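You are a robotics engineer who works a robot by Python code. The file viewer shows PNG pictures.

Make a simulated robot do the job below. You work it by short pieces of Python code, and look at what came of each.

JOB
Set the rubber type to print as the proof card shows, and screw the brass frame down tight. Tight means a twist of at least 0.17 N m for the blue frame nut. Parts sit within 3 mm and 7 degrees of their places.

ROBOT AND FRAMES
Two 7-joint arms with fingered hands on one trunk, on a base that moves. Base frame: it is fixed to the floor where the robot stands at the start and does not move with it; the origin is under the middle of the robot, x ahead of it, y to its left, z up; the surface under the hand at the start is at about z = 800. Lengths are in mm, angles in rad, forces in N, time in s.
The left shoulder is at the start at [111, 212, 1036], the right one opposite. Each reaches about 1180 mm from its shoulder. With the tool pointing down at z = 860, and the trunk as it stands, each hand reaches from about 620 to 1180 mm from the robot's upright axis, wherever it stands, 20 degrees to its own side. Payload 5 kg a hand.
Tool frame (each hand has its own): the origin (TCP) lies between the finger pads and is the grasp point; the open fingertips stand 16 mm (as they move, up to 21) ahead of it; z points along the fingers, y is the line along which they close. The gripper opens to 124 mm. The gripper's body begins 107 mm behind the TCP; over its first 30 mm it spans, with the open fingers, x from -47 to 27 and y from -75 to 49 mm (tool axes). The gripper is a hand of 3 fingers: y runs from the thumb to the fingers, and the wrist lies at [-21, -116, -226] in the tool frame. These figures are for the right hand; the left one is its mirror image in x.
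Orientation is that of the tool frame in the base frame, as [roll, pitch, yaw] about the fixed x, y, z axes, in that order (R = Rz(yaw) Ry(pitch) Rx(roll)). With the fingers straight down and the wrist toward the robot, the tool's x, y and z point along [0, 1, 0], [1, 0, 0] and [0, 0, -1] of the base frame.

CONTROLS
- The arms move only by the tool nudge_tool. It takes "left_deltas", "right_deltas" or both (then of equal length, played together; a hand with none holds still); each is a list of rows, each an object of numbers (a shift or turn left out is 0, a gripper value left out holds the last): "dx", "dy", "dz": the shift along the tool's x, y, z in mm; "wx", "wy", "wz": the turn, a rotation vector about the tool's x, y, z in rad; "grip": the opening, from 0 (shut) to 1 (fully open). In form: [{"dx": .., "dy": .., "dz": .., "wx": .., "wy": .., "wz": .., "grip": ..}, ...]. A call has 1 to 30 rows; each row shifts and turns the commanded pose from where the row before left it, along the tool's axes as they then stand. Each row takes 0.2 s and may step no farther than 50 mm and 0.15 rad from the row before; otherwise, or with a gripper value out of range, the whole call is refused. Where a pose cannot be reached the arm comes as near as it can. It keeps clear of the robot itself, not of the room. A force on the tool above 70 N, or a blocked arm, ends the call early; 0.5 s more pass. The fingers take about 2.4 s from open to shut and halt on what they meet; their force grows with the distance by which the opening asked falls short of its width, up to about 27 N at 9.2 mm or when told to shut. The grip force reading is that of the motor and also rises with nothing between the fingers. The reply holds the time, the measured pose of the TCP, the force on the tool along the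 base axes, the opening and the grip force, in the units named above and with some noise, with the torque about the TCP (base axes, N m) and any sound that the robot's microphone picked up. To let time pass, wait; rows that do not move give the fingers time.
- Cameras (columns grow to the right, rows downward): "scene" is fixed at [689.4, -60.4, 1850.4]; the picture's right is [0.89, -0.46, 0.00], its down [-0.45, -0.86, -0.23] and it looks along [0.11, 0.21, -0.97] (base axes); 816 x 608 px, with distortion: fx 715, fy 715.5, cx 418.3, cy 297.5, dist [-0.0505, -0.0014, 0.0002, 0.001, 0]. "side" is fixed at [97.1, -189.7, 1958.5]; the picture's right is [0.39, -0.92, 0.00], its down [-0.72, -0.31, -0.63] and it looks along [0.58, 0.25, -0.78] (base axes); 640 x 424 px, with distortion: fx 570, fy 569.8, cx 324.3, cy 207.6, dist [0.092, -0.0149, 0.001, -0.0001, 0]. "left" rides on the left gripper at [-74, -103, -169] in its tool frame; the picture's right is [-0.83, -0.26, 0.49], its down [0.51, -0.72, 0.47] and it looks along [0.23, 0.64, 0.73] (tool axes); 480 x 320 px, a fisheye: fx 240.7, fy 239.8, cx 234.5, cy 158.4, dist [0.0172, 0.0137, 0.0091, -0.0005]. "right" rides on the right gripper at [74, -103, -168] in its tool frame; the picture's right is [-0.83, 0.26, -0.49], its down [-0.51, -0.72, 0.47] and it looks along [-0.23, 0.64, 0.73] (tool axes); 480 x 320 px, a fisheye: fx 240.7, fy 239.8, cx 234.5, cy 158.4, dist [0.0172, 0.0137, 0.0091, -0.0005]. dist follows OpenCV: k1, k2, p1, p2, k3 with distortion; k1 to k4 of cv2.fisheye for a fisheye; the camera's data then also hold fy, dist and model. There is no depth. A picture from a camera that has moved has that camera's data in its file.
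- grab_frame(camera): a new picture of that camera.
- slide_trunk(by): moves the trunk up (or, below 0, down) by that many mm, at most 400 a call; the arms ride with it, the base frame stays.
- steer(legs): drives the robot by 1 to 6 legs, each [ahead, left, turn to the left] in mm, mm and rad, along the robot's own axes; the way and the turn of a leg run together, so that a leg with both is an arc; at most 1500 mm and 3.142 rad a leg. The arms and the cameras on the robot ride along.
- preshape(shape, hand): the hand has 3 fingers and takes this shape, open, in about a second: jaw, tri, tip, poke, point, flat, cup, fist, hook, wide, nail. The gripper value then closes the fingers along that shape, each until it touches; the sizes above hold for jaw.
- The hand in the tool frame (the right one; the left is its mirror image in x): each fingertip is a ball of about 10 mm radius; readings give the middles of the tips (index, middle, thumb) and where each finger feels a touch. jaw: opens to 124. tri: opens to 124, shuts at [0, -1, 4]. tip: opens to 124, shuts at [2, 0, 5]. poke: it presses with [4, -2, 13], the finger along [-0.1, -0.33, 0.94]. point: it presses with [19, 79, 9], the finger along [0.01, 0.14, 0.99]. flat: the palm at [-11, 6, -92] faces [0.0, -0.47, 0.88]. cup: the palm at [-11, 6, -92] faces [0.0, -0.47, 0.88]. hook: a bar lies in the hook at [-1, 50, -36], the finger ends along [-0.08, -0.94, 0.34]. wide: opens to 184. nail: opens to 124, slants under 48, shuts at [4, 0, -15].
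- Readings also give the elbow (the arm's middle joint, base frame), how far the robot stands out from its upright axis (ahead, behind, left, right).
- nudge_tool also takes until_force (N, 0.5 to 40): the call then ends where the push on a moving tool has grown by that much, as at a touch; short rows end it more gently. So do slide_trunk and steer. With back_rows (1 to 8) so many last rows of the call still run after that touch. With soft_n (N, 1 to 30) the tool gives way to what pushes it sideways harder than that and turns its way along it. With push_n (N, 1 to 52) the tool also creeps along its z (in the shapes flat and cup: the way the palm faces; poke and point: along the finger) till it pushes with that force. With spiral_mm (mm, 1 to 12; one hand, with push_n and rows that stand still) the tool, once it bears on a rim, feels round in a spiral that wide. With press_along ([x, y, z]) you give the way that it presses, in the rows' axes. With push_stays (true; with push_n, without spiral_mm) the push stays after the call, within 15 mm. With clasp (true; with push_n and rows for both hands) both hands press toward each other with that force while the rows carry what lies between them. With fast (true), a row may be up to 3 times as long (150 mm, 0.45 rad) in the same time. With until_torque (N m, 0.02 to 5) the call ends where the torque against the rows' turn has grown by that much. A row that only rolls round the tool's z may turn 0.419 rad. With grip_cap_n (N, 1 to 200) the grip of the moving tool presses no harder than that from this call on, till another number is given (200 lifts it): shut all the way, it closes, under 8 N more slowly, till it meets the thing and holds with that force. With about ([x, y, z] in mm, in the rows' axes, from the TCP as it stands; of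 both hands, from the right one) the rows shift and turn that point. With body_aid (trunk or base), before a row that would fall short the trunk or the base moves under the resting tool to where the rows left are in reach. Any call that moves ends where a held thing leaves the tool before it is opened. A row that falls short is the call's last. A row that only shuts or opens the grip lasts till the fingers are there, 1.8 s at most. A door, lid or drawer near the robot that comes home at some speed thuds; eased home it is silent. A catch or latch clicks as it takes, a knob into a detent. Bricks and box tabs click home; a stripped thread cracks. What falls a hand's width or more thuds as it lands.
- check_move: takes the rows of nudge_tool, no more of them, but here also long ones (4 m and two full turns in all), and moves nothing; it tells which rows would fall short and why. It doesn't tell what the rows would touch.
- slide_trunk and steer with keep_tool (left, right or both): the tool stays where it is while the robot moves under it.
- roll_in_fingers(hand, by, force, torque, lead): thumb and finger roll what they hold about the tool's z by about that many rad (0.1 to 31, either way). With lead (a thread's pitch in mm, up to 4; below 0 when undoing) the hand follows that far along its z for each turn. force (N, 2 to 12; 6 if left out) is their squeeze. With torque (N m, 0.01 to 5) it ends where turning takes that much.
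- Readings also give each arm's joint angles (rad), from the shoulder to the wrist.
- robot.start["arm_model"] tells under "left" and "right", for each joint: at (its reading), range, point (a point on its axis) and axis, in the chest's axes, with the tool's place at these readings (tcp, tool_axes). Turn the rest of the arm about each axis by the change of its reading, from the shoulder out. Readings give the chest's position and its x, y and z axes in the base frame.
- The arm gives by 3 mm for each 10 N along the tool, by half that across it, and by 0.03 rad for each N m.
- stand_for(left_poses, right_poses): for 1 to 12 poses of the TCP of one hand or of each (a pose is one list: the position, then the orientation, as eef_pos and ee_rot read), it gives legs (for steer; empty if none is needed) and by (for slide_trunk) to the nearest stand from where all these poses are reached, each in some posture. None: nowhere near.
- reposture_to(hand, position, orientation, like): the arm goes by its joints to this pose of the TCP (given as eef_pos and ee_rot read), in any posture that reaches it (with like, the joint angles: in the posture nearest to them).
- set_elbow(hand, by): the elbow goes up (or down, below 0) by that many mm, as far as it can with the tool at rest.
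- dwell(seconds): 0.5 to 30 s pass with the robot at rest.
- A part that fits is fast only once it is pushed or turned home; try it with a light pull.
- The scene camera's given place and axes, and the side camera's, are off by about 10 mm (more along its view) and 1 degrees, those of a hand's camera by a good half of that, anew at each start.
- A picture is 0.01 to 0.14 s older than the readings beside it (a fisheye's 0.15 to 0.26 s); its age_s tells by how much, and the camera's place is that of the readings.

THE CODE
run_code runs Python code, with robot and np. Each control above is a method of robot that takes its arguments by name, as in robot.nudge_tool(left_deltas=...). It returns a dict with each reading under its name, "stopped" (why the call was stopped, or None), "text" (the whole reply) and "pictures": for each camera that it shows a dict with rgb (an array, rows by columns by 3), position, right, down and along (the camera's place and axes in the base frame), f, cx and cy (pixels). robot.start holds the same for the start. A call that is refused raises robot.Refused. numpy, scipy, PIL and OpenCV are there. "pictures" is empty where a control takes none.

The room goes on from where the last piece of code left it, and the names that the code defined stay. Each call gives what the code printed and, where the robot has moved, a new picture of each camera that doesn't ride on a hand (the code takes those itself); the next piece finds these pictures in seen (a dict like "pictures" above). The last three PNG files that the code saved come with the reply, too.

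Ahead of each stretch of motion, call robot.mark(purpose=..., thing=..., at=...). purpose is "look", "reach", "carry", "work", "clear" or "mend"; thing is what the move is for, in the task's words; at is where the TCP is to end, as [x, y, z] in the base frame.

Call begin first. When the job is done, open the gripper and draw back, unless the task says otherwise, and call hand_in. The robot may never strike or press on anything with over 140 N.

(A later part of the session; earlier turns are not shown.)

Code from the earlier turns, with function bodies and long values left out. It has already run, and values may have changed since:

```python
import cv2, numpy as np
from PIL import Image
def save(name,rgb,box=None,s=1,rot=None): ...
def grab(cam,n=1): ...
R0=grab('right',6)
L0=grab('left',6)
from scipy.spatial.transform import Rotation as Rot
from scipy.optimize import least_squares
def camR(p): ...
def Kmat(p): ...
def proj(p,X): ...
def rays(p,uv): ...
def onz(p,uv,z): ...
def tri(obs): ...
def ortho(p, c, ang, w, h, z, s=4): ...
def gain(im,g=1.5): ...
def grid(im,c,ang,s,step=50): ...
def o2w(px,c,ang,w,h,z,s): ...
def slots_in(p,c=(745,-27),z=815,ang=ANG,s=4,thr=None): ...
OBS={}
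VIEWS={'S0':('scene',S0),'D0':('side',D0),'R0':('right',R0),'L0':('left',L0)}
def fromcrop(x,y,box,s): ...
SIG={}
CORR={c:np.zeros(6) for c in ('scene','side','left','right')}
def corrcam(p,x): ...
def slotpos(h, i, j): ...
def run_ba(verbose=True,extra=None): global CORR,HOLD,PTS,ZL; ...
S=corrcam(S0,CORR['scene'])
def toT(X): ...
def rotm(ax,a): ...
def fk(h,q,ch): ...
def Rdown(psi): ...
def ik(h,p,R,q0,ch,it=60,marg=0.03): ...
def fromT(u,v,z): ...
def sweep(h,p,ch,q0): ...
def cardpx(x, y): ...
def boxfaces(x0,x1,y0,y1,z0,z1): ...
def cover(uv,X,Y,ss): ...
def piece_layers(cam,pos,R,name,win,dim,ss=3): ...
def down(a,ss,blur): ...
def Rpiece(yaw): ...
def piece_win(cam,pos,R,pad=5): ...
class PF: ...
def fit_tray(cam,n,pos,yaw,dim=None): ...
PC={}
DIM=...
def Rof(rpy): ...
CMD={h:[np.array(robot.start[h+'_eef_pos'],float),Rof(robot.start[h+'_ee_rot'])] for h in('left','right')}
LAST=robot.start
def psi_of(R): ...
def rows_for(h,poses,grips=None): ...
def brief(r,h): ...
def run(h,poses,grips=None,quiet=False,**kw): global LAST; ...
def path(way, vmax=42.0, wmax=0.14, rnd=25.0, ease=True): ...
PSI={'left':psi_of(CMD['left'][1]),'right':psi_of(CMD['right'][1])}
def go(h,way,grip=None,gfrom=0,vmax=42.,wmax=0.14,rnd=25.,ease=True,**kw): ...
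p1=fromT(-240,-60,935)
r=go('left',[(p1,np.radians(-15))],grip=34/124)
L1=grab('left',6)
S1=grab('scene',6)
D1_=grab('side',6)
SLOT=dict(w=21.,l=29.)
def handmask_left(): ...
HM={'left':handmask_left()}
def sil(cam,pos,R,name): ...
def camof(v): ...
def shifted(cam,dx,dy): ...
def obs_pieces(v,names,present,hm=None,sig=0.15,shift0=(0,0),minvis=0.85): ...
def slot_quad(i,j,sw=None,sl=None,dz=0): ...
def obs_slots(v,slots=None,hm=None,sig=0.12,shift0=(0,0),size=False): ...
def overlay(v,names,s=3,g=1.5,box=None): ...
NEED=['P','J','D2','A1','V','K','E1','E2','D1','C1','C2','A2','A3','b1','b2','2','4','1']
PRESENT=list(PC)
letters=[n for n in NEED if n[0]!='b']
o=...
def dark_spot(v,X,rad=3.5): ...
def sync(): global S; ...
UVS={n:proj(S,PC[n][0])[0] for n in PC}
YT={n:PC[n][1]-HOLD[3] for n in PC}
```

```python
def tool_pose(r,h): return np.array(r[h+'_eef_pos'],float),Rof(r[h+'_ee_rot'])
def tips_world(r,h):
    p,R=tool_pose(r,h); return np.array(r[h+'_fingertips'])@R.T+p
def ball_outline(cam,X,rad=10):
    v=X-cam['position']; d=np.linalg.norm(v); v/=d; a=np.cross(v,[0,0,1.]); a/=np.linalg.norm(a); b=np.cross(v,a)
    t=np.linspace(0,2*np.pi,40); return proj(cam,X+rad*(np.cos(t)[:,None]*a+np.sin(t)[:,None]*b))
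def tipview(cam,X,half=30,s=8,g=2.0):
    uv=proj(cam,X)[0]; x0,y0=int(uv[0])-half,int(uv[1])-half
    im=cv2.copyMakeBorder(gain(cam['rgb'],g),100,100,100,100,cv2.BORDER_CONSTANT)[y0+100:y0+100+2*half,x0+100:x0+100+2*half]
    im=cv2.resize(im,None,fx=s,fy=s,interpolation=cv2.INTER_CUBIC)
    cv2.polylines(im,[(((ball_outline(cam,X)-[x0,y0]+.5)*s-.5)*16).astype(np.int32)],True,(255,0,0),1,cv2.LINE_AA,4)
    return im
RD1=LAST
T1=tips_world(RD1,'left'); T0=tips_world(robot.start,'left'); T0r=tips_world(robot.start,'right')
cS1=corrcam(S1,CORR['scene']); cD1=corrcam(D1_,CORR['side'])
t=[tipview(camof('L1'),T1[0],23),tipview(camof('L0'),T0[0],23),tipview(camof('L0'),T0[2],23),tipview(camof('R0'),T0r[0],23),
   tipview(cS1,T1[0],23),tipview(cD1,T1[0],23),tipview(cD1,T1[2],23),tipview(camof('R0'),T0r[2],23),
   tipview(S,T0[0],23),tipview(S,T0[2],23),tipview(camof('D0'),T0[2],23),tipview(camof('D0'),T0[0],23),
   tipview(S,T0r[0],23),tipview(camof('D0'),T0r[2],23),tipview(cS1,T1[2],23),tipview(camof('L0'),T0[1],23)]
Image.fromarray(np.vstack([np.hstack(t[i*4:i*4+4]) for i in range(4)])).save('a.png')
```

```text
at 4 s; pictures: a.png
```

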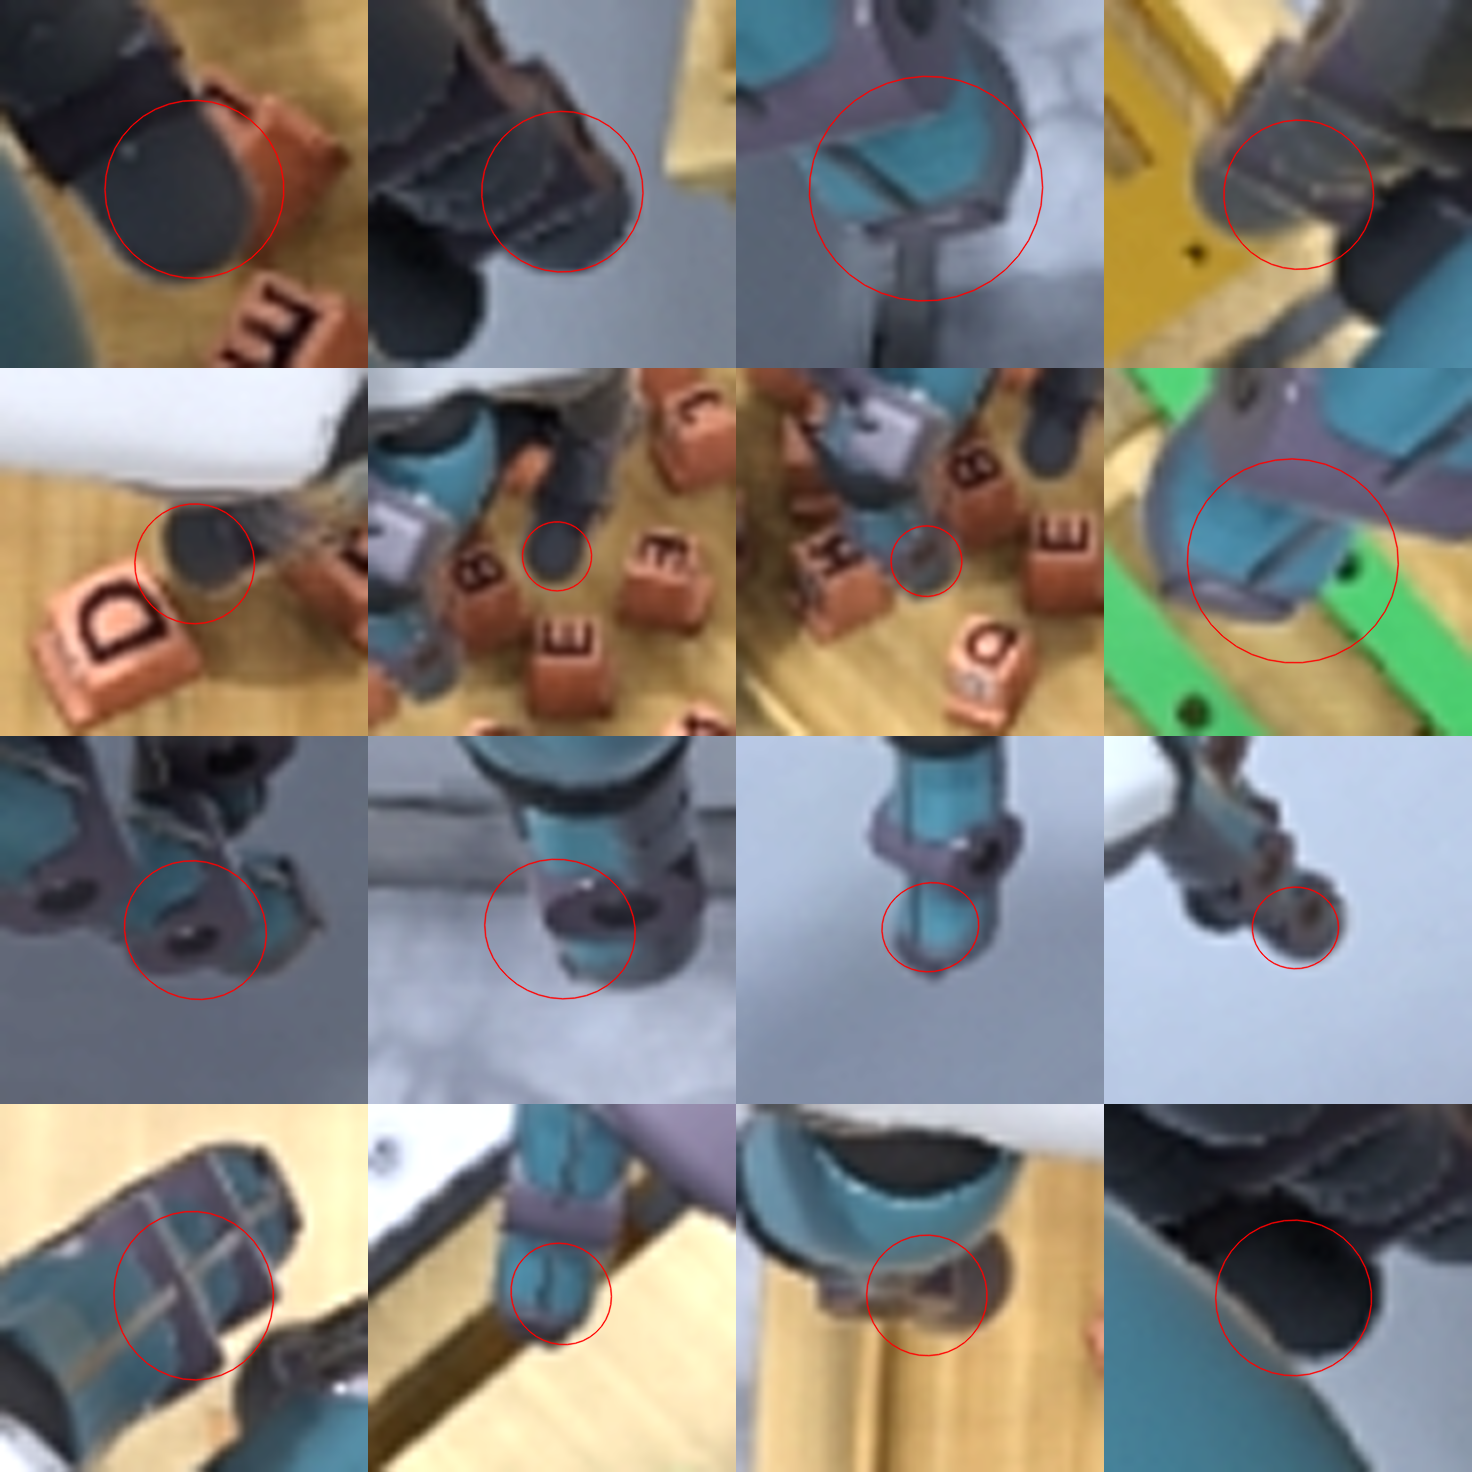

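```python
VIEWS['S1']=('scene',S1); VIEWS['D1']=('side',D1_)
def tilepx(cam,X,k,x,y):
    uv=proj(cam,X)[0]; x0,y0=int(uv[0])-23,int(uv[1])-23
    return np.array([x0+(x-368*(k%4)+.5)/8-.5,y0+(y-368*(k//4)+.5)/8-.5])
FIX=[('L1',T1[0],tilepx(camof('L1'),T1[0],0,172,207),1.0),('L0',T0[0],tilepx(camof('L0'),T0[0],1,563,205),1.5),
('R0',T0r[0],tilepx(camof('R0'),T0r[0],3,1262,172),1.5),('S1',T1[0],tilepx(cS1,T1[0],4,210,547),1.0),('D1',T1[0],tilepx(cD1,T1[0],5,555,553),0.7),
('D1',T1[2],tilepx(cD1,T1[2],6,922,566),0.8),('S0',T0[0],tilepx(S,T0[0],8,255,915),2.0),('S0',T0[2],tilepx(S,T0[2],9,630,925),2.0),
('D0',T0[2],tilepx(camof('D0'),T0[2],10,945,925),1.0),('D0',T0[0],tilepx(camof('D0'),T0[0],11,1305,918),1.0),('S0',T0r[0],tilepx(S,T0r[0],12,232,1218),2.0),
('D0',T0r[2],tilepx(camof('D0'),T0r[2],13,548,1292),1.0),('S1',T1[2],tilepx(cS1,T1[2],14,960,1282),1.5)]
def corrcam(p,x):
    R=camR(p); q=dict(p)
    q['position']=p['position']+R@x[:3]; R2=R@Rot.from_rotvec(x[3:6]).as_matrix()
    q['right'],q['down'],q['along']=R2[:,0],R2[:,1],R2[:,2]
    if len(x)>6: q['cx']=p['cx']+x[6]; q['cy']=p['cy']+x[7]; q['f']=p['f']*(1+x[8]); q['fy']=p['fy']*(1+x[8])
    return q
for c in CORR: CORR[c]=np.r_[CORR[c][:6],0,0,0]
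EXTRA=[]
def run_ba(verbose=True,isd=(0.01,1e-5),keep=True):
    global CORR,PTS,HOLD,ZL
    cnt={}
    for (v,n) in OBS: cnt[n]=cnt.get(n,0)+1
    names=sorted({n for n in cnt if not(n[0]=='s' and len(n)==3) and cnt[n]>1})
    cams=['scene','side','left','right']
    x0=[CORR[c] for c in cams]+[np.r_[HOLD,ZL]]
    for n in names:
        x0.append(PTS[n] if n in PTS else tri([(camof(v),OBS[v,nn]) for (v,nn) in OBS if nn==n]))
    x0=np.concatenate(x0)
    byv={v:[n for (vv,n) in OBS if vv==v and (n in names or n[0]=='s')] for v in VIEWS}
    ob={v:(np.array([OBS[v,n] for n in byv[v]]),np.array([SIG[v,n] for n in byv[v]])[:,None]) for v in VIEWS if byv[v]}
    def unpack(x):
        C={c:x[9*i:9*i+9] for i,c in enumerate(cams)}; h=x[36:43]
        Pn={n:x[43+3*i:46+3*i] for i,n in enumerate(names)}
        for i in range(3):
            for j in range(6): Pn[f's{i}{j}']=slotpos(h,i,j)
        return C,h,Pn
    def res(x):
        C,h,Pn=unpack(x); r=[]; Q={v:corrcam(p,C[cn]) for v,(cn,p) in VIEWS.items()}
        for v in ob: r.append(((proj(Q[v],[Pn[n] for n in byv[v]])-ob[v][0])/ob[v][1]).ravel())
        for c in cams:
            k=1 if c in('scene','side') else 0.55
            r.append(C[c]/np.r_[k*np.array([7,7,14,.015,.015,.015]),isd[0],isd[0],isd[1]])
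        r.append([(Pn[n][2]-h[6])/0.1 for n in letters])
        r.append([(Pn['hL'][2]-Pn['hR'][2])/0.2,(Pn['n1'][2]-Pn['n2'][2])/0.2,(Pn['b1'][2]-Pn['b2'][2])/0.1,(h[4]-24)/0.01,(h[5]-42)/0.02])
        for e in EXTRA: r.append(e(C,h,Pn))
        for v,X,uv,sg in FIX: r.append((proj(Q[v],X)[0]-uv)/sg)
        return np.concatenate(r)
    s=least_squares(res,x0,loss='soft_l1',x_scale='jac',max_nfev=40)
    C,h,Pn=unpack(s.x)
    if keep: CORR,PTS,HOLD,ZL=C,Pn,h[:6],h[6]
    if verbose:
        cov=np.linalg.inv(s.jac.T@s.jac)
        print('cost',round(s.cost,1),len(s.fun)); 
        for c in cams: print(c,C[c][:3],np.degrees(C[c][3:6]),C[c][6:])
        print('holder',h,np.degrees(h[3]),'sd',np.sqrt(np.diag(cov))[36:43])
        print({n:Pn[n].round(1).tolist() for n in names if n not in letters})
        print('fix',s.fun[-2*len(FIX):].round(1))
run_ba(keep=False); run_ba(isd=(20,0.02),keep=False)
```

```text
cost 43.6 457
scene [ 4.301 -1.34   0.943] [-0.478  0.954 -2.34 ] [-0.  0.  0.]
side [-0.245 -1.28   0.068] [-0.419  0.382 -0.092] [0. 0. 0.]
left [-6.752  1.119  8.483] [0.304 0.651 0.229] [ 0. -0. -0.]
right [ 5.149  1.625 -8.765] [ 0.153 -0.16  -0.313] [ 0.  0. -0.]
holder [765.852 -45.434 818.541  -0.481  23.986  41.975 829.64 ] -27.5554806020284 sd [0.885 0.631 1.671 0.001 0.016 0.03  1.69 ]
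{'b1': [982.1, 112.0, 823.8], 'b2': [801.8, 164.2, 823.7], 'hL': [1022.1, -73.2, 814.2], 'hR': [926.2, -257.9, 814.2], 'n1': [889.2, -93.7, 809.9], 'n2': [1084.5, -177.1, 809.9], 'tFL': [873.9, 430.1, 795.7], 'top': [838.1, -83.4, 819.5]}
fix [ 2.3 -1.2 -0.2  0.1  1.1  1.5 -0.2  1.   0.4  0.6  0.8 -0.8 -1.9  0.5 -2.3 -0.4 -0.8 -0.1 -0.5  1.1 -1.4  3.   0.7 -0.4 -1.4  0.4]
cost 32.2 457
scene [  0.918   3.305 -11.415] [-0.172  0.68  -2.361] [-5.288 -1.305  0.009]
side [ 1.987 -0.247 -2.61 ] [-0.474  0.272 -0.064] [-0.281  0.897  0.   ]
left [-5.16  -0.264  8.293] [0.185 0.792 0.299] [ 1.493 -0.201 -0.005]
right [ 5.122  2.703 -8.217] [-0.059 -0.076 -0.351] [-0.095  1.05  -0.004]
holder [764.811 -46.26  819.427  -0.481  24.002  41.984 830.497] -27.541736628696878 sd [0.871 0.607 1.607 0.001 0.01  0.024 1.646]
{'b1': [981.4, 111.5, 824.6], 'b2': [800.8, 163.6, 824.6], 'hL': [1021.1, -73.7, 815.3], 'hR': [925.0, -258.2, 815.3], 'n1': [888.2, -94.3, 811.0], 'n2': [1083.4, -177.4, 811.0], 'tFL': [873.5, 430.4, 796.3], 'top': [837.1, -84.2, 820.4]}
fix [ 1.5 -0.6 -0.6  0.6  0.8  1.   0.4  0.5  0.2  0.5  0.7 -1.  -0.6  0.3 -0.5 -0.7 -0.5 -0.5 -0.4  1.  -0.8  1.4 -0.1 -1.1 -0.9 -0.1]
at 4 s; pictures: none, as the robot has not moved
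```

```python
run_ba(verbose=False); sync()
R1=grab('right',8); cR1=corrcam(R1,CORR['right']); cS1=camof('S1'); cD1=camof('D1')
def planeview(cam,o,a,b,w,h,s=5):
    A,B=np.meshgrid((np.arange(w*s)-w*s/2+.5)/s,(np.arange(h*s)-h*s/2+.5)/s)
    X=o+A.reshape(-1,1)*a+B.reshape(-1,1)*b; uv=proj(cam,X).astype(np.float32).reshape(h*s,w*s,2)
    return cv2.remap(cam['rgb'],uv[...,0],uv[...,1],cv2.INTER_CUBIC)
p,R=tool_pose(RD1,'left')
ims=[]
for c in(cR1,cD1,cS1):
    im=gain(planeview(c,p+R@[0,0,-30],R[:,1],R[:,2],160,120,4),1.9)
    for t in RD1['left_fingertips']: cv2.circle(im,(int(320+t[1]*4),int(240+(t[2]+30)*4)),40,(255,0,0),1)
    ims.append(im)
ims.append(cv2.resize(gain(R1['rgb'][0:120,0:160],1.8),None,fx=4,fy=4,interpolation=cv2.INTER_CUBIC))
Image.fromarray(np.vstack([np.hstack(ims[:2]),np.hstack(ims[2:])])).save('a.png')
def clear(n,others,gap=28,flip=False):
    pos,yaw=PC[n]; y=np.array([np.cos(yaw),np.sin(yaw),0])*(-1 if flip else 1); out=[]
    for sg in(1,-1):
        c=pos+sg*y*(gap/2+10); best=(99,None)
        for m in others:
            if m==n: continue
            q=Rpiece(PC[m][1]).T@(c-PC[m][0]); d=np.linalg.norm(np.maximum(np.abs(q[:2])-10,0))-10
            if d<best[0]: best=(round(d,1),m)
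        out.append(best)
    return out
for n in NEED: print(n,round(np.degrees(YT[n])),clear(n,PRESENT))
```

```text
P 4 [(np.float64(15.4), 'b1'), (np.float64(5.2), 'V')]
J -16 [(np.float64(24.3), 'F'), (np.float64(13.2), '3')]
D2 28 [(np.float64(1.8), 'E2'), (np.float64(26.8), 'b2')]
A1 139 [(np.float64(5.3), 'P'), (np.float64(45.1), 'b1')]
V -84 [(np.float64(5.9), '4'), (np.float64(8.9), 'E2')]
K 110 [(np.float64(11.1), 'b2'), (np.float64(36.1), '4')]
E1 126 [(np.float64(16.2), 'B'), (np.float64(22.6), 'T')]
E2 -43 [(np.float64(16.4), 'E1'), (np.float64(3.3), 'B')]
D1 162 [(np.float64(-3.7), 'A3'), (np.float64(1.5), '3')]
C1 -151 [(np.float64(29.5), '3'), (np.float64(11.9), '7')]
C2 186 [(np.float64(31.2), 'b2'), (np.float64(12.9), 'K')]
A2 -72 [(np.float64(6.7), 'D1'), (np.float64(22.8), '2')]
A3 -124 [(np.float64(3.6), 'R'), (np.float64(1.8), 'A2')]
b1 -12 [(np.float64(34.1), 'T'), (np.float64(10.9), 'T')]
b2 33 [(np.float64(17.2), 'K'), (np.float64(4.1), 'C2')]
2 -11 [(np.float64(5.0), 'A2'), (np.float64(26.9), '1')]
4 -154 [(np.float64(13.6), 'K'), (np.float64(9.7), 'P')]
1 117 [(np.float64(12.5), '2'), (np.float64(1.3), 'R')]
at 4 s; pictures: a.png
```

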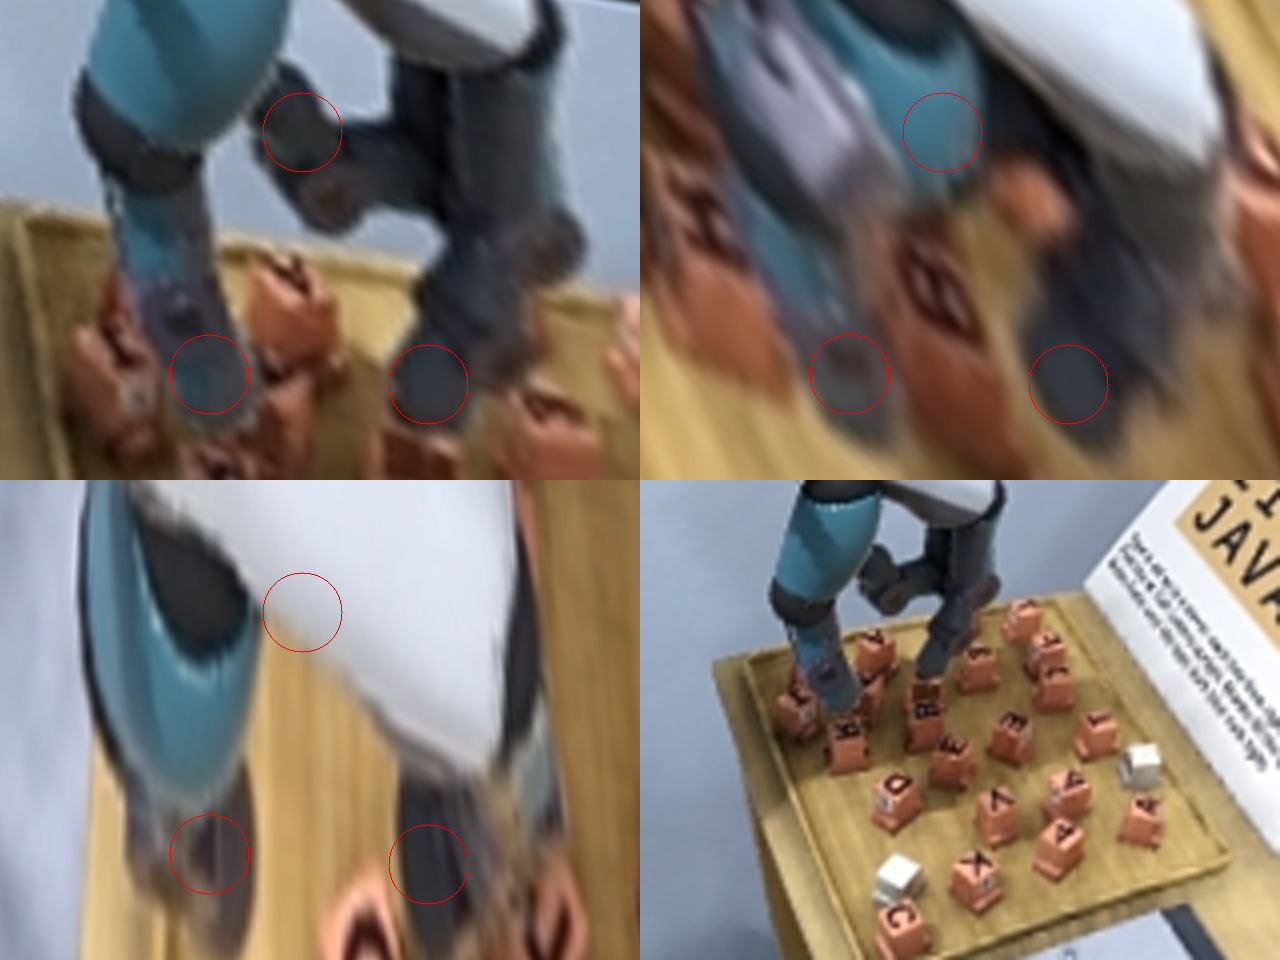

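```python
def chk(h,way):
    ps=path([(CMD[h][0],PSI[h])]+[(np.array(p,float),a) for p,a in way],vmax=150,wmax=0.45,ease=False)
    return robot.check_move(**{h+'_deltas':rows_for(h,ps[:30])})['text']
def ptar(n,flip=0): return YT[n]+HOLD[3]+flip*np.pi
for n,a in (('J',-16),('4',-154),('D1',162),('A1',139),('C2',-174),('C1',29),('1',117)):
    print(n,chk('left',[(np.r_[PC[n][0][:2],860],np.radians(a)+HOLD[3])])[:330].replace('\n',' | '))
tJ=np.r_[PC['J'][0][:2],ZL+32]
robot.mark(purpose='reach',thing='rubber type J',at=[float(x) for x in PC['J'][0]])
r=go('left',[(tJ+[0,0,25],ptar('J')),(tJ,ptar('J'))],grip=29/124,rnd=40)
RD2=r; print(r['left_fingertips'])
L2=grab('left',6); VIEWS['L2']=('left',L2); S2=grab('scene',6); D2_=grab('side',6); R2=grab('right',6)
Image.fromarray(overlay('L2',PRESENT)).save('a.png')
```

```text
J every row is in reach | left fingertips at the last pose, as now bent (base frame): [[1019.0, 186.0, 853.0], [1007.0, 218.0, 916.0], [980.0, 225.0, 856.0]]
4 every row is in reach | left fingertips at the last pose, as now bent (base frame): [[856.0, 107.0, 853.0], [886.0, 91.0, 916.0], [911.0, 104.0, 856.0]]
D1 every row is in reach | left fingertips at the last pose, as now bent (base frame): [[919.0, 291.0, 853.0], [930.0, 258.0, 916.0], [956.0, 250.0, 856.0]]
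A1 every row is in reach | left fingertips at the last pose, as now bent (base frame): [[930.0, 105.0, 853.0], [928.0, 70.0, 916.0], [948.0, 53.0, 856.0]]
C2 every row is in reach | left fingertips at the last pose, as now bent (base frame): [[750.0, 148.0, 854.0], [774.0, 123.0, 916.0], [801.0, 126.0, 856.0]]
C1 every row is in reach | left fingertips at the last pose, as now bent (base frame): [[1040.0, 309.0, 853.0], [1009.0, 323.0, 916.0], [985.0, 310.0, 856.0]]
1 every row is in reach | left fingertips at the last pose, as now bent (base frame): [[863.0, 344.0, 853.0], [848.0, 313.0, 916.0], [861.0, 289.0, 856.0]]
left t=5.6 pos [1001.4  207.   860.4] rot [-3.136 -0.001  0.809] F [0.2, -0.5, 0.3] T [0.0, -0.01, 0.0] gap 30.4 gf 0.0 stop None err [ 0.8  0.7 -1.2]
[[-1.9, 24.3, 5.1], [13.5, -4.4, -56.9], [0.1, -25.0, 3.0]]
at 6 s; pictures: scene, side, a.png
```

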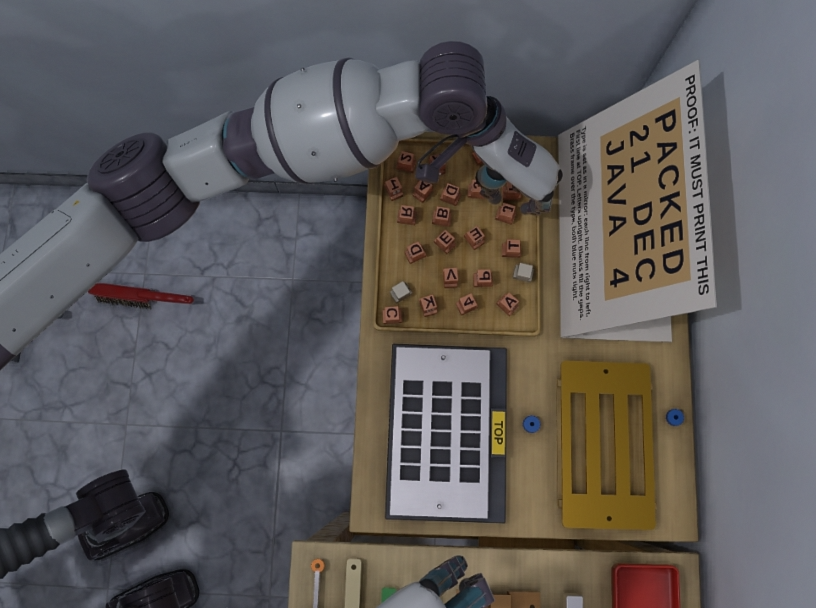

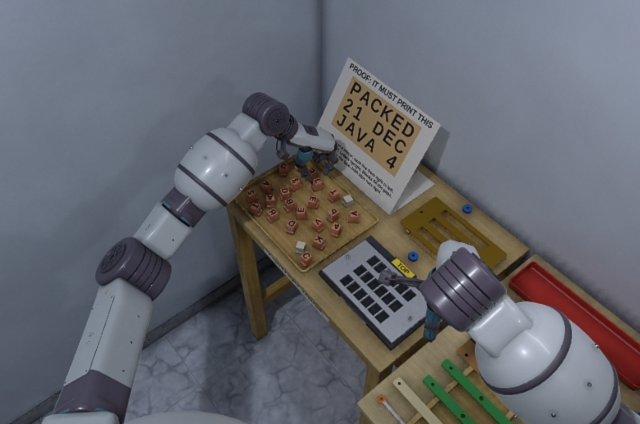

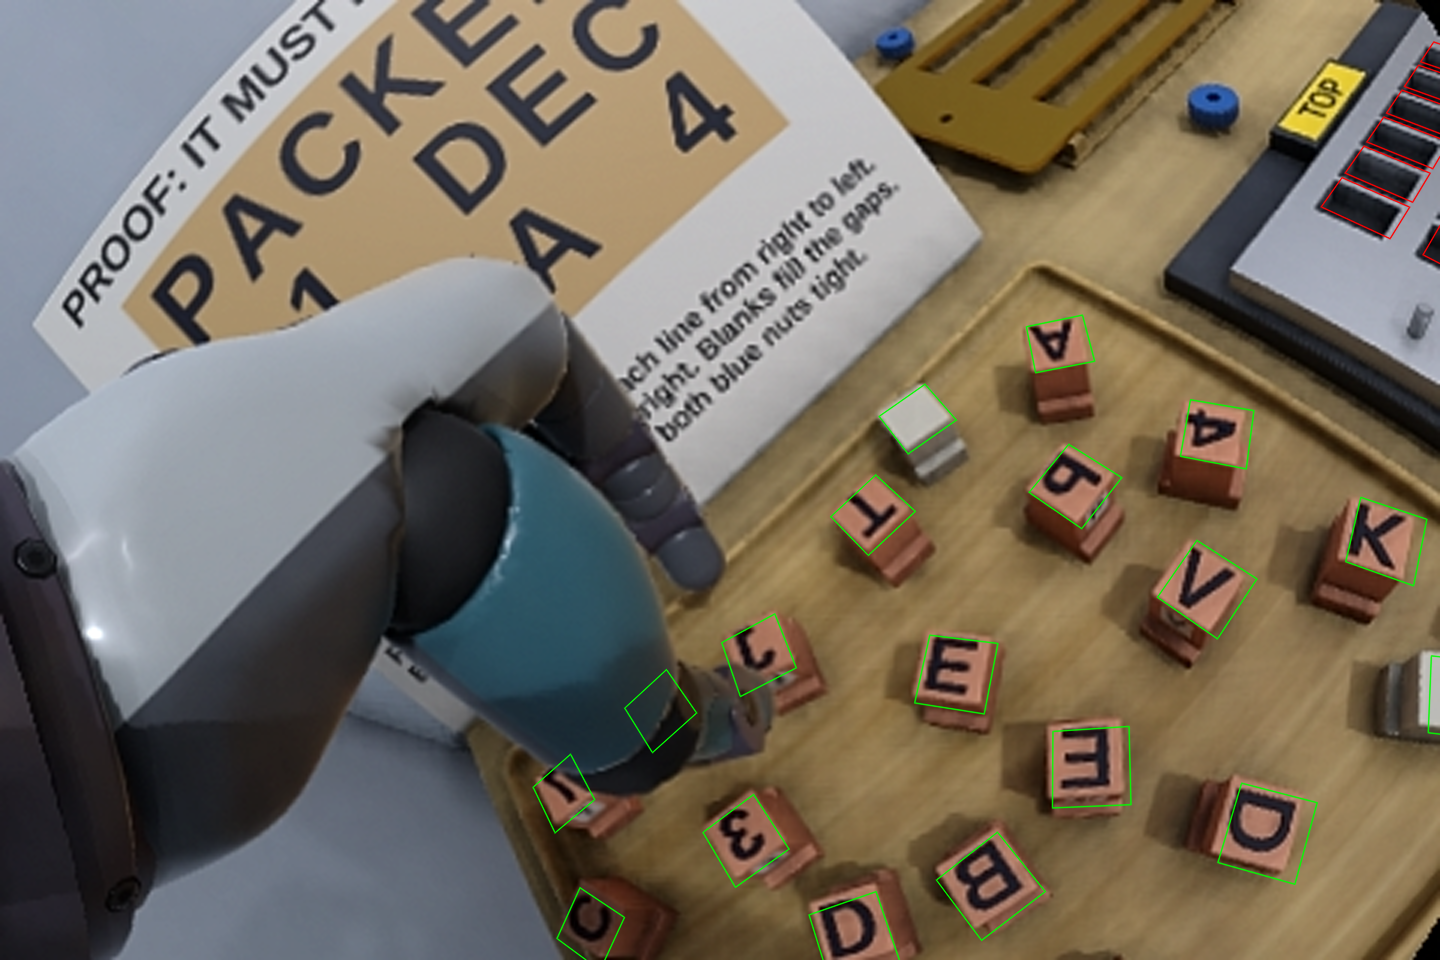

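```python
o=obs_pieces('L2',NEED,PRESENT,hm=HM['left'],minvis=0.75,sig=0.12,shift0=(-1.5,-1)); print({k:(x[0].round(1).tolist(),round(x[1],1)) for k,x in o.items()})
o=obs_slots('L2',sig=0.12,shift0=(-1.5,-1)); print({k:(x[0].round(1).tolist(),round(x[1],1)) for k,x in o.items()})
for n in('hL','n1','n2'):
    uv=dark_spot('L2',PTS[n],3.0); print(n,(uv-proj(camof('L2'),PTS[n])[0]).round(2)); OBS['L2',n]=uv; SIG['L2',n]=0.3
run_ba(); sync()
def resid(v):
    c=camof(v); return {n:(OBS[vv,n]-proj(c,PTS[n])[0]).round(2).tolist() for (vv,n) in OBS if vv==v and n in PTS}
for v in('L2','L1','L0'): print(v,resid(v))
Image.fromarray(overlay('L2',PRESENT)).save('a.png')
print(PC['J'])
```

```text
{'P': ([-1.8, -1.5], np.float64(7.9)), 'D2': ([-2.9, -3.2], np.float64(8.9)), 'A1': ([-1.7, -0.5], np.float64(8.7)), 'V': ([-2.7, -1.9], np.float64(8.3)), 'K': ([-3.4, -1.7], np.float64(9.9)), 'E1': ([-1.5, -2.6], np.float64(7.6)), 'E2': ([-2.2, -3.1], np.float64(10.0)), 'b1': ([-1.1, -0.9], np.float64(6.0)), '4': ([-2.7, -1.0], np.float64(8.3))}
{(0, 0): ([-2.6, 0.5], np.float32(8.0))}
hL [-0.5   0.81]
n1 [-1.5   1.03]
n2 [-0.05  0.79]
cost 124.1 483
scene [ 3.351 -1.154 -3.445] [-0.663  1.046 -2.163] [-0. -0.  0.]
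side [-2.418 -2.192 -4.924] [-0.477  0.618 -0.014] [0. 0. 0.]
left [-4.896 -3.128  4.289] [0.214 0.694 0.398] [ 0.    -0.001  0.   ]
right [  8.571   2.973 -11.969] [ 0.022 -0.026 -0.231] [-0.  0. -0.]
holder [763.859 -49.633 821.631  -0.484  23.99   41.992 832.211] -27.714955193245075 sd [0.327 0.358 1.304 0.001 0.013 0.019 1.263]
{'b1': [980.9, 107.4, 826.2], 'b2': [800.5, 160.2, 826.2], 'hL': [1020.6, -78.3, 816.1], 'hR': [924.1, -263.1, 816.1], 'n1': [887.5, -98.5, 811.4], 'n2': [1083.1, -182.7, 811.4], 'tFL': [873.5, 425.5, 798.3], 'top': [836.2, -87.9, 822.3]}
fix [ 0.2  2.5 -1.5  2.7 -1.4  0.4 -0.8 -1.2 -1.6  0.4 -0.8 -1.  -1.9 -0.1 -1.9 -0.9 -1.2 -0.2 -1.2  1.2 -1.2  0.7 -0.9 -1.5 -1.7 -1.1]
L2 {'P': [0.07, 0.0], 'D2': [-0.03, -0.31], 'A1': [0.05, 0.37], 'V': [-0.04, -0.04], 'K': [-0.34, -0.04], 'E1': [0.01, -0.08], 'E2': [-0.0, -0.32], 'b1': [0.12, 0.09], '4': [-0.11, 0.18], 's00': [-0.73, 1.5], 'hL': [0.44, 0.87], 'n1': [0.08, 0.88], 'n2': [0.62, 0.68]}
L1 {'s00': [-0.04, 0.1], 's01': [0.02, 0.05], 's02': [0.0, 0.03], 's03': [0.01, 0.02], 's04': [-0.01, 0.0], 's05': [-0.01, 0.03], 's10': [0.06, -0.01], 's11': [0.08, 0.02], 's12': [0.09, -0.01], 's13': [0.07, 0.02], 's20': [0.13, -0.05], 's21': [0.15, -0.03], 's22': [0.15, -0.05], 'P': [-0.33, -0.03], 'D2': [-0.29, 0.23], 'A1': [-0.09, -0.03], 'V': [-0.16, 0.02], 'K': [-0.02, 0.11], 'E2': [-0.4, 0.13], 'C2': [0.04, 0.06], 'b1': [-0.18, -0.1], 'b2': [-0.1, 0.12], '4': [-0.02, -0.04], 'hL': [-0.17, -0.16], 'hR': [-0.12, -0.11], 'n1': [0.12, -0.44], 'n2': [-0.08, -0.1]}
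L0 {'s05': [-0.1, 0.1], 's04': [-0.09, 0.07], 's03': [-0.02, 0.1], 's02': [0.02, 0.07], 's01': [-0.01, 0.12], 's00': [-0.01, 0.1], 's15': [-0.07, -0.01], 's14': [-0.05, -0.01], 's13': [-0.01, -0.0], 's12': [-0.04, -0.03], 's11': [0.07, -0.01], 's10': [0.04, 0.0], 's25': [-0.07, -0.12], 's24': [-0.08, -0.08], 's23': [-0.03, -0.08], 's22': [-0.05, -0.09], 's21': [0.02, -0.11], 's20': [0.12, -0.14], 'hL': [0.1, 0.1], 'hR': [-0.07, 0.35], 'n1': [0.2, -0.31], 'n2': [0.23, 0.32], 'top': [0.15, 0.08], 'tFL': [-0.28, -0.13], 'P': [0.1, 0.09], 'J': [0.23, 0.01], 'D2': [0.18, -0.23], 'A1': [0.19, 0.01], 'V': [0.2, -0.1], 'K': [0.18, -0.27], 'E1': [0.15, -0.14], 'E2': [0.08, -0.25], 'D1': [0.27, 0.1], 'C1': [0.04, 0.01], 'C2': [0.14, -0.28], 'A2': [0.16, -0.12], 'A3': [0.16, -0.17], 'b1': [0.24, 0.04], 'b2': [0.2, -0.32], '2': [0.17, -0.16], '4': [0.24, -0.07], '1': [0.13, -0.14]}
[array([999.608, 201.431, 832.213]), np.float64(-0.7619143113464489)]
at 6 s; pictures: a.png
```

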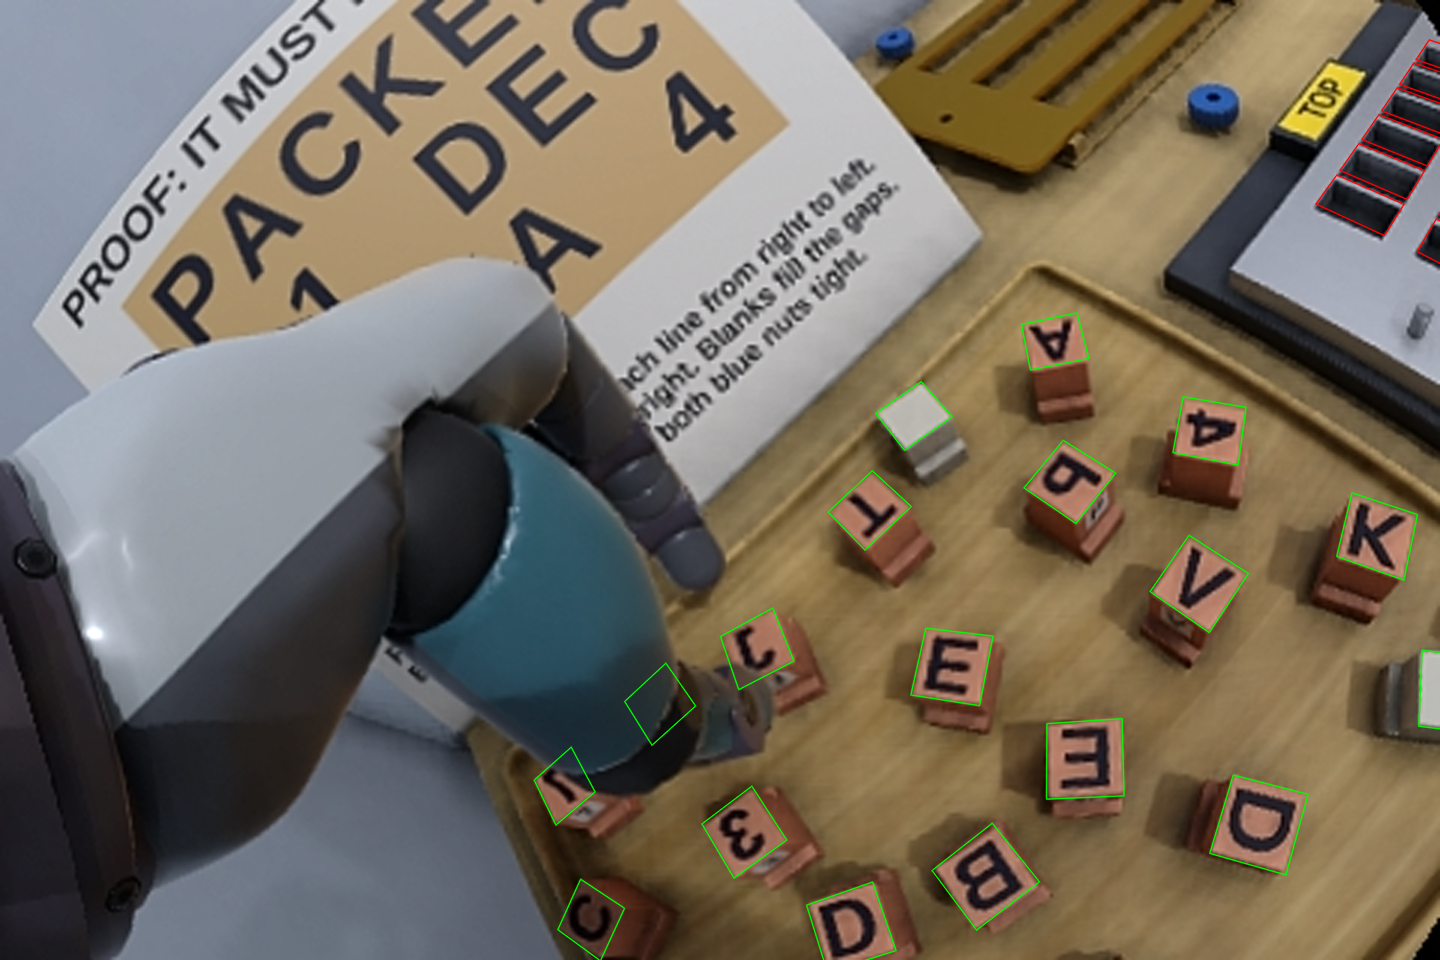

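```python
for i in range(4):
    r=robot.grab_frame(camera='left'); p=r['pictures']['left']; print(p['position'],p['right'],p['along'],p['age_s'],np.abs(p['rgb']-L2['rgbf']).mean())
print(r.keys())
print(L2['position'],L2['right'],L2['along'])
for rd,c in((robot.start,L0),(RD1,L1),(RD2,L2)):
    p,R=tool_pose(rd,'left'); print(R.T@(c['position']-p),R.T@c['along'],R.T@c['right'])
run_ba(isd=(3,0.01),keep=False)
```

```text
[ 877.2  224.9 1029.5] [-0.763 -0.419 -0.492] [ 0.622 -0.271 -0.734] 0.203 0.6581072
[ 877.2  224.9 1029.5] [-0.763 -0.419 -0.492] [ 0.622 -0.271 -0.734] 0.203 1.6434126
[ 877.2  224.9 1029.5] [-0.763 -0.419 -0.492] [ 0.622 -0.271 -0.734] 0.203 5.297986
[ 877.2  224.9 1029.5] [-0.763 -0.419 -0.492] [ 0.622 -0.271 -0.734] 0.203 5.6694703
dict_keys(['stopped', 'text', 'taken', 'pictures'])
[ 877.2  224.9 1029.5] [-0.763 -0.419 -0.492] [ 0.622 -0.271 -0.734]
[ -74.981 -101.601 -169.764] [0.232 0.639 0.733] [-0.831 -0.262  0.491]
[ -72.62  -104.468 -169.592] [0.233 0.641 0.731] [-0.83  -0.261  0.493]
[ -72.604 -103.17  -168.598] [0.233 0.641 0.731] [-0.83  -0.26   0.493]
cost 103.0 483
scene [-2.709 -3.032 -9.389] [-0.681  0.839 -2.151] [-6.799 -1.176  0.006]
side [-3.892 -1.938 -9.884] [-0.621  0.687  0.014] [0.056 1.497 0.005]
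left [-5.36  -2.964  4.225] [1.109 1.156 0.194] [ 1.34  -3.784  0.004]
right [  6.773   2.629 -10.942] [-0.19   0.047 -0.264] [-0.414  0.688 -0.002]
holder [764.031 -49.491 821.057  -0.485  23.997  42.003 831.526] -27.770329371633007 sd [0.464 0.381 1.351 0.001 0.01  0.018 1.311]
{'b1': [981.2, 107.3, 825.7], 'b2': [800.9, 160.1, 825.7], 'hL': [1020.7, -78.1, 815.9], 'hR': [924.1, -262.8, 815.9], 'n1': [887.8, -98.3, 811.1], 'n2': [1083.2, -182.3, 811.1], 'tFL': [874.3, 425.4, 797.0], 'top': [836.3, -87.7, 821.8]}
fix [ 0.   2.4 -1.6  2.6 -0.8  0.4 -0.7 -1.1 -1.7  0.3 -0.9 -1.1 -1.4  0.2 -1.2 -0.6 -1.1 -0.2 -1.3  1.2 -0.4  0.8 -0.7 -1.8 -1.6 -1. ]
at 6 s; pictures: none, as the robot has not moved
```

```python
fr=[robot.grab_frame(camera='left')['pictures']['left']['rgb'].astype(np.float32) for i in range(6)]
for f in fr:
    a=f.mean(2)[60:300,270:470]; b=L2['rgbf'].mean(2)[60:300,270:470]
    print(f.mean((0,1)).round(1),np.round(cv2.phaseCorrelate(a,b.astype(np.float32),cv2.createHanningWindow(a.shape[::-1],cv2.CV_32F))[0],2))
MOUNT={}
for h in('left','right'):
    p,R=tool_pose(robot.start,h); c=robot.start['pictures'][h]
    MOUNT[h]=(np.array([-74,-103,-169.]) if h=='left' else np.array([74,-103,-168.]),R.T@camR(c))
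def from_reading(c,rd,h):
    p,R=tool_pose(rd,h); q=dict(c); q['position']=p+R@MOUNT[h][0]; Rc=R@MOUNT[h][1]
    q['right'],q['down'],q['along']=Rc.T; return q
V_given=dict(VIEWS)
for v,rd,c in(('L0',robot.start,L0),('L1',RD1,L1),('L2',RD2,L2)): VIEWS[v]=('left',from_reading(c,rd,'left'))
run_ba(keep=False)
V_read=dict(VIEWS); VIEWS.update(V_given)
for rd in(robot.start,RD1,RD2):
    ch=(np.array(rd['chest position']),np.array(rd['chest axes']).T); t,Rt,_,_=fk('left',rd['left_joint angles'],ch); p,R=tool_pose(rd,'left')
    print(R.T@(t-p),Rot.from_matrix(R.T@Rt).as_rotvec())
```

```text
[80.7 74.1 65.4] [-0.  0.]
[78.2 71.7 63.3] [0.01 0.01]
[82.7 75.9 67. ] [0.01 0.  ]
[87.  79.9 70.6] [ 0.01 -0.  ]
[83.6 76.7 67.8] [ 0.01 -0.  ]
[82.1 75.3 66.5] [ 0.01 -0.  ]
cost 84.7 483
scene [ 5.826  0.807 -4.649] [-0.458  0.899 -2.166] [-0. -0.  0.]
side [-0.894 -2.472 -7.062] [-0.496  0.486  0.003] [ 0.  0. -0.]
left [-8.02  2.41  6.55] [0.574 0.805 0.213] [-0.  0.  0.]
right [  7.266   2.987 -11.349] [ 0.019 -0.064 -0.263] [ 0. -0. -0.]
holder [764.672 -48.165 818.486  -0.484  24.096  42.157 828.764] -27.712838211184383 sd [0.245 0.271 1.184 0.001 0.021 0.041 1.144]
{'b1': [982.6, 109.6, 822.9], 'b2': [801.4, 162.6, 822.9], 'hL': [1021.8, -76.7, 814.4], 'hR': [925.1, -261.9, 814.4], 'n1': [888.4, -96.9, 809.9], 'n2': [1084.3, -181.3, 809.9], 'tFL': [874.8, 430.1, 794.3], 'top': [837.1, -86.5, 819.7]}
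fix [ 1.2 -0.5  0.3 -1.1 -0.5  0.4 -0.8 -0.1 -0.6  0.3  0.1 -1.1 -1.7  0.5 -1.5 -0.3 -0.1 -0.3 -0.3  1.2 -1.5  1.  -0.7 -1.8 -1.7 -0.3]
[-0.687  0.241 -1.236] [ 0.003 -0.    -0.001]
[ 1.84  -2.03  -1.118] [-0.     0.003 -0.   ]
[-0.691  0.043 -0.532] [-0.    -0.001 -0.002]
at 6 s; pictures: none, as the robot has not moved
```

```python
VIEWS.update(V_read)
RDS={'L0':robot.start,'L1':RD1,'L2':RD2,'R0':robot.start}
VP={v:np.zeros(6) for v in RDS}
def pert(c,v,x):
    p,R=tool_pose(RDS[v],VIEWS[v][0]); dR=Rot.from_rotvec(x[3:6]).as_matrix(); q=dict(c)
    q['position']=p+x[:3]+dR@(c['position']-p)
    for k in('right','down','along'): q[k]=dR@c[k]
    return q
def camof(v):
    c=corrcam(VIEWS[v][1],CORR[VIEWS[v][0]])
    return pert(c,v,VP[v]) if v in VP else c
FIXT=[]
for f in list(FIX):
    if f[0] in RDS:
        p,R=tool_pose(RDS[f[0]],VIEWS[f[0]][0]); FIXT.append((VIEWS[f[0]][0],R.T@(f[1]-p),f[2],f[3]))
FIX=[f for f in FIX if f[0] not in RDS]
def toolcam(h,x=None):
    c=dict(robot.start['pictures'][h]); c['position']=MOUNT[h][0]; c['right'],c['down'],c['along']=MOUNT[h][1].T
    return corrcam(c,CORR[h] if x is None else x)
VIEWS['R0']=('right',from_reading(R0,robot.start,'right'))
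def run_ba(verbose=True,isd=(0.01,1e-5),keep=True,vsd=(0.8,0.002)):
    global CORR,PTS,HOLD,ZL,VP
    cnt={}
    for (v,n) in OBS: cnt[n]=cnt.get(n,0)+1
    names=sorted({n for n in cnt if not(n[0]=='s' and len(n)==3) and cnt[n]>1})
    cams=['scene','side','left','right']; vps=list(VP)
    x0=[CORR[c] for c in cams]+[np.r_[HOLD,ZL]]
    for n in names:
        x0.append(PTS[n] if n in PTS else tri([(camof(v),OBS[v,nn]) for (v,nn) in OBS if nn==n]))
    x0=np.concatenate(x0+[VP[v] for v in vps]); o=43+3*len(names)
    byv={v:[n for (vv,n) in OBS if vv==v and (n in names or n[0]=='s')] for v in VIEWS}
    ob={v:(np.array([OBS[v,n] for n in byv[v]]),np.array([SIG[v,n] for n in byv[v]])[:,None]) for v in VIEWS if byv[v]}
    def unpack(x):
        C={c:x[9*i:9*i+9] for i,c in enumerate(cams)}; h=x[36:43]
        Pn={n:x[43+3*i:46+3*i] for i,n in enumerate(names)}
        for i in range(3):
            for j in range(6): Pn[f's{i}{j}']=slotpos(h,i,j)
        return C,h,Pn,{v:x[o+6*i:o+6*i+6] for i,v in enumerate(vps)}
    def res(x):
        C,h,Pn,V=unpack(x); r=[]; Q={v:corrcam(p,C[cn]) for v,(cn,p) in VIEWS.items()}
        for v in V: Q[v]=pert(Q[v],v,V[v]); r.append(V[v]/np.repeat(vsd,3))
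        for v in ob: r.append(((proj(Q[v],[Pn[n] for n in byv[v]])-ob[v][0])/ob[v][1]).ravel())
        for c in cams:
            k=1 if c in('scene','side') else 0.55
            r.append(C[c]/np.r_[k*np.array([7,7,14,.015,.015,.015]),isd[0],isd[0],isd[1]])
        r.append([(Pn[n][2]-h[6])/0.1 for n in letters])
        r.append([(Pn['hL'][2]-Pn['hR'][2])/0.2,(Pn['n1'][2]-Pn['n2'][2])/0.2,(Pn['b1'][2]-Pn['b2'][2])/0.1,(h[4]-24)/0.002,(h[5]-42)/0.005])
        for e in EXTRA: r.append(e(C,h,Pn))
        for hh,X,uv,sg in FIXT: r.append((proj(toolcam(hh,C[hh]),X)[0]-uv)/sg)
        for v,X,uv,sg in FIX: r.append((proj(Q[v],X)[0]-uv)/sg)
        return np.concatenate(r)
    s=least_squares(res,x0,loss='soft_l1',x_scale='jac',max_nfev=25)
    C,h,Pn,V=unpack(s.x)
    if keep: CORR,PTS,HOLD,ZL,VP=C,Pn,h[:6],h[6],V
    if verbose:
        cov=np.linalg.inv(s.jac.T@s.jac)
        print('cost',round(s.cost,1),len(s.fun)); 
        for c in cams: print(c,C[c][:3],np.degrees(C[c][3:6]),C[c][6:])
        for v in V: print(v,V[v][:3].round(2),(V[v][3:]*1000).round(1))
        print('holder',h,np.degrees(h[3]),'sd',np.sqrt(np.diag(cov))[36:43])
        print({n:Pn[n].round(1).tolist() for n in names if n not in letters})
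        print('fix',s.fun[-2*(len(FIX)+len(FIXT)):].round(1))
run_ba(); run_ba(isd=(3,0.01),keep=False); sync()
print(resid('L2'))
def true_tool(v):
    p,R=tool_pose(RDS[v],VIEWS[v][0]); return p+VP[v][:3],Rot.from_rotvec(VP[v][3:]).as_matrix()@R
p,R=true_tool('L2'); print('J in tool',R.T@(PC['J'][0]-p),np.degrees(PC['J'][1]-psi_of(R)))
```

```text
cost 33.7 507
scene [ 4.64   2.026 -4.467] [-0.415  0.836 -2.202] [-0. -0.  0.]
side [ 0.079 -0.984 -6.079] [-0.432  0.402  0.017] [ 0.  0. -0.]
left [-6.585  1.002  2.374] [0.493 0.632 0.236] [-0.  0. -0.]
right [  9.044   2.744 -14.158] [ 0.091 -0.101 -0.221] [ 0. -0. -0.]
L0 [ 0.5  -0.02 -0.23] [-0.1  0.8  0.2]
L1 [0.02 0.85 0.  ] [ 1.8 -0.4 -0.9]
L2 [-0.3  -0.04  0.4 ] [-3.6  0.8  0.1]
R0 [ 0.03 -0.21  0.21] [ 0.2 -0.1  0.4]
holder [762.28  -47.511 822.105  -0.483  24.     42.    833.11 ] -27.667046505463215 sd [0.834 0.597 1.325 0.002 0.002 0.005 1.326]
{'b1': [979.1, 109.7, 827.3], 'b2': [798.7, 162.3, 827.2], 'hL': [1018.5, -75.7, 817.8], 'hR': [922.2, -260.2, 817.9], 'n1': [885.5, -95.9, 813.7], 'n2': [1080.6, -179.8, 813.7], 'tFL': [871.5, 428.8, 798.9], 'top': [834.5, -85.6, 823.2]}
fix [ 0.4  0.2 -0.1 -0.3 -0.3  0.3  0.9 -0.4  0.   0.3  0.6 -1.1 -0.7  0.2 -0.5 -0.7  0.1 -0.4  0.   1.1 -0.6  0.8 -0.2 -1.8 -0.6 -0.6]
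cost 31.9 507
scene [ 4.316  1.877 -5.568] [-0.269  0.743 -2.205] [-1.375 -2.015  0.   ]
side [ 0.434 -0.62  -2.361] [-0.464  0.413  0.018] [ 0.202  0.467 -0.003]
left [-6.628  1.03   2.363] [0.445 0.479 0.236] [-0.621  0.248 -0.001]
right [  7.572   2.282 -11.502] [-0.05  -0.075 -0.263] [-0.735  0.366 -0.006]
L0 [ 0.35  0.02 -0.19] [-0.1  0.9  0.5]
L1 [ 0.02  0.75 -0.03] [ 1.9 -0.6 -1. ]
L2 [-0.19 -0.08  0.43] [-3.6  0.8 -0.1]
R0 [ 0.04 -0.07  0.16] [0.1 0.1 0.4]
holder [762.276 -47.675 822.093  -0.483  24.     42.    833.068] -27.669664785204155 sd [0.875 0.607 1.394 0.002 0.002 0.005 1.407]
{'b1': [979.2, 109.6, 827.2], 'b2': [798.7, 162.2, 827.2], 'hL': [1018.5, -75.9, 817.9], 'hR': [922.1, -260.3, 818.0], 'n1': [885.5, -96.1, 813.8], 'n2': [1080.5, -179.9, 813.8], 'tFL': [871.6, 429.0, 798.9], 'top': [834.5, -85.8, 823.2]}
fix [ 0.5  0.2 -0.1 -0.3  0.   0.4  0.9 -0.4 -0.1  0.3  0.5 -1.1 -0.5  0.4 -0.2 -0.6 -0.1 -0.4 -0.1  1.1 -0.6  0.7 -0.2 -1.8 -0.6 -0.6]
{'P': [0.07, -0.06], 'D2': [0.0, 0.05], 'A1': [-0.03, -0.01], 'V': [-0.01, 0.05], 'K': [0.0, -0.04], 'E1': [0.03, -0.03], 'E2': [0.0, -0.01], 'b1': [-0.04, -0.01], '4': [-0.04, 0.01], 's00': [-0.02, 0.02], 'hL': [0.06, 0.14], 'n1': [0.02, 0.08], 'n2': [0.1, -0.07]}
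J in tool [-4.368 -0.241 27.694] 0.035647724781326544
at 6 s; pictures: none, as the robot has not moved
```

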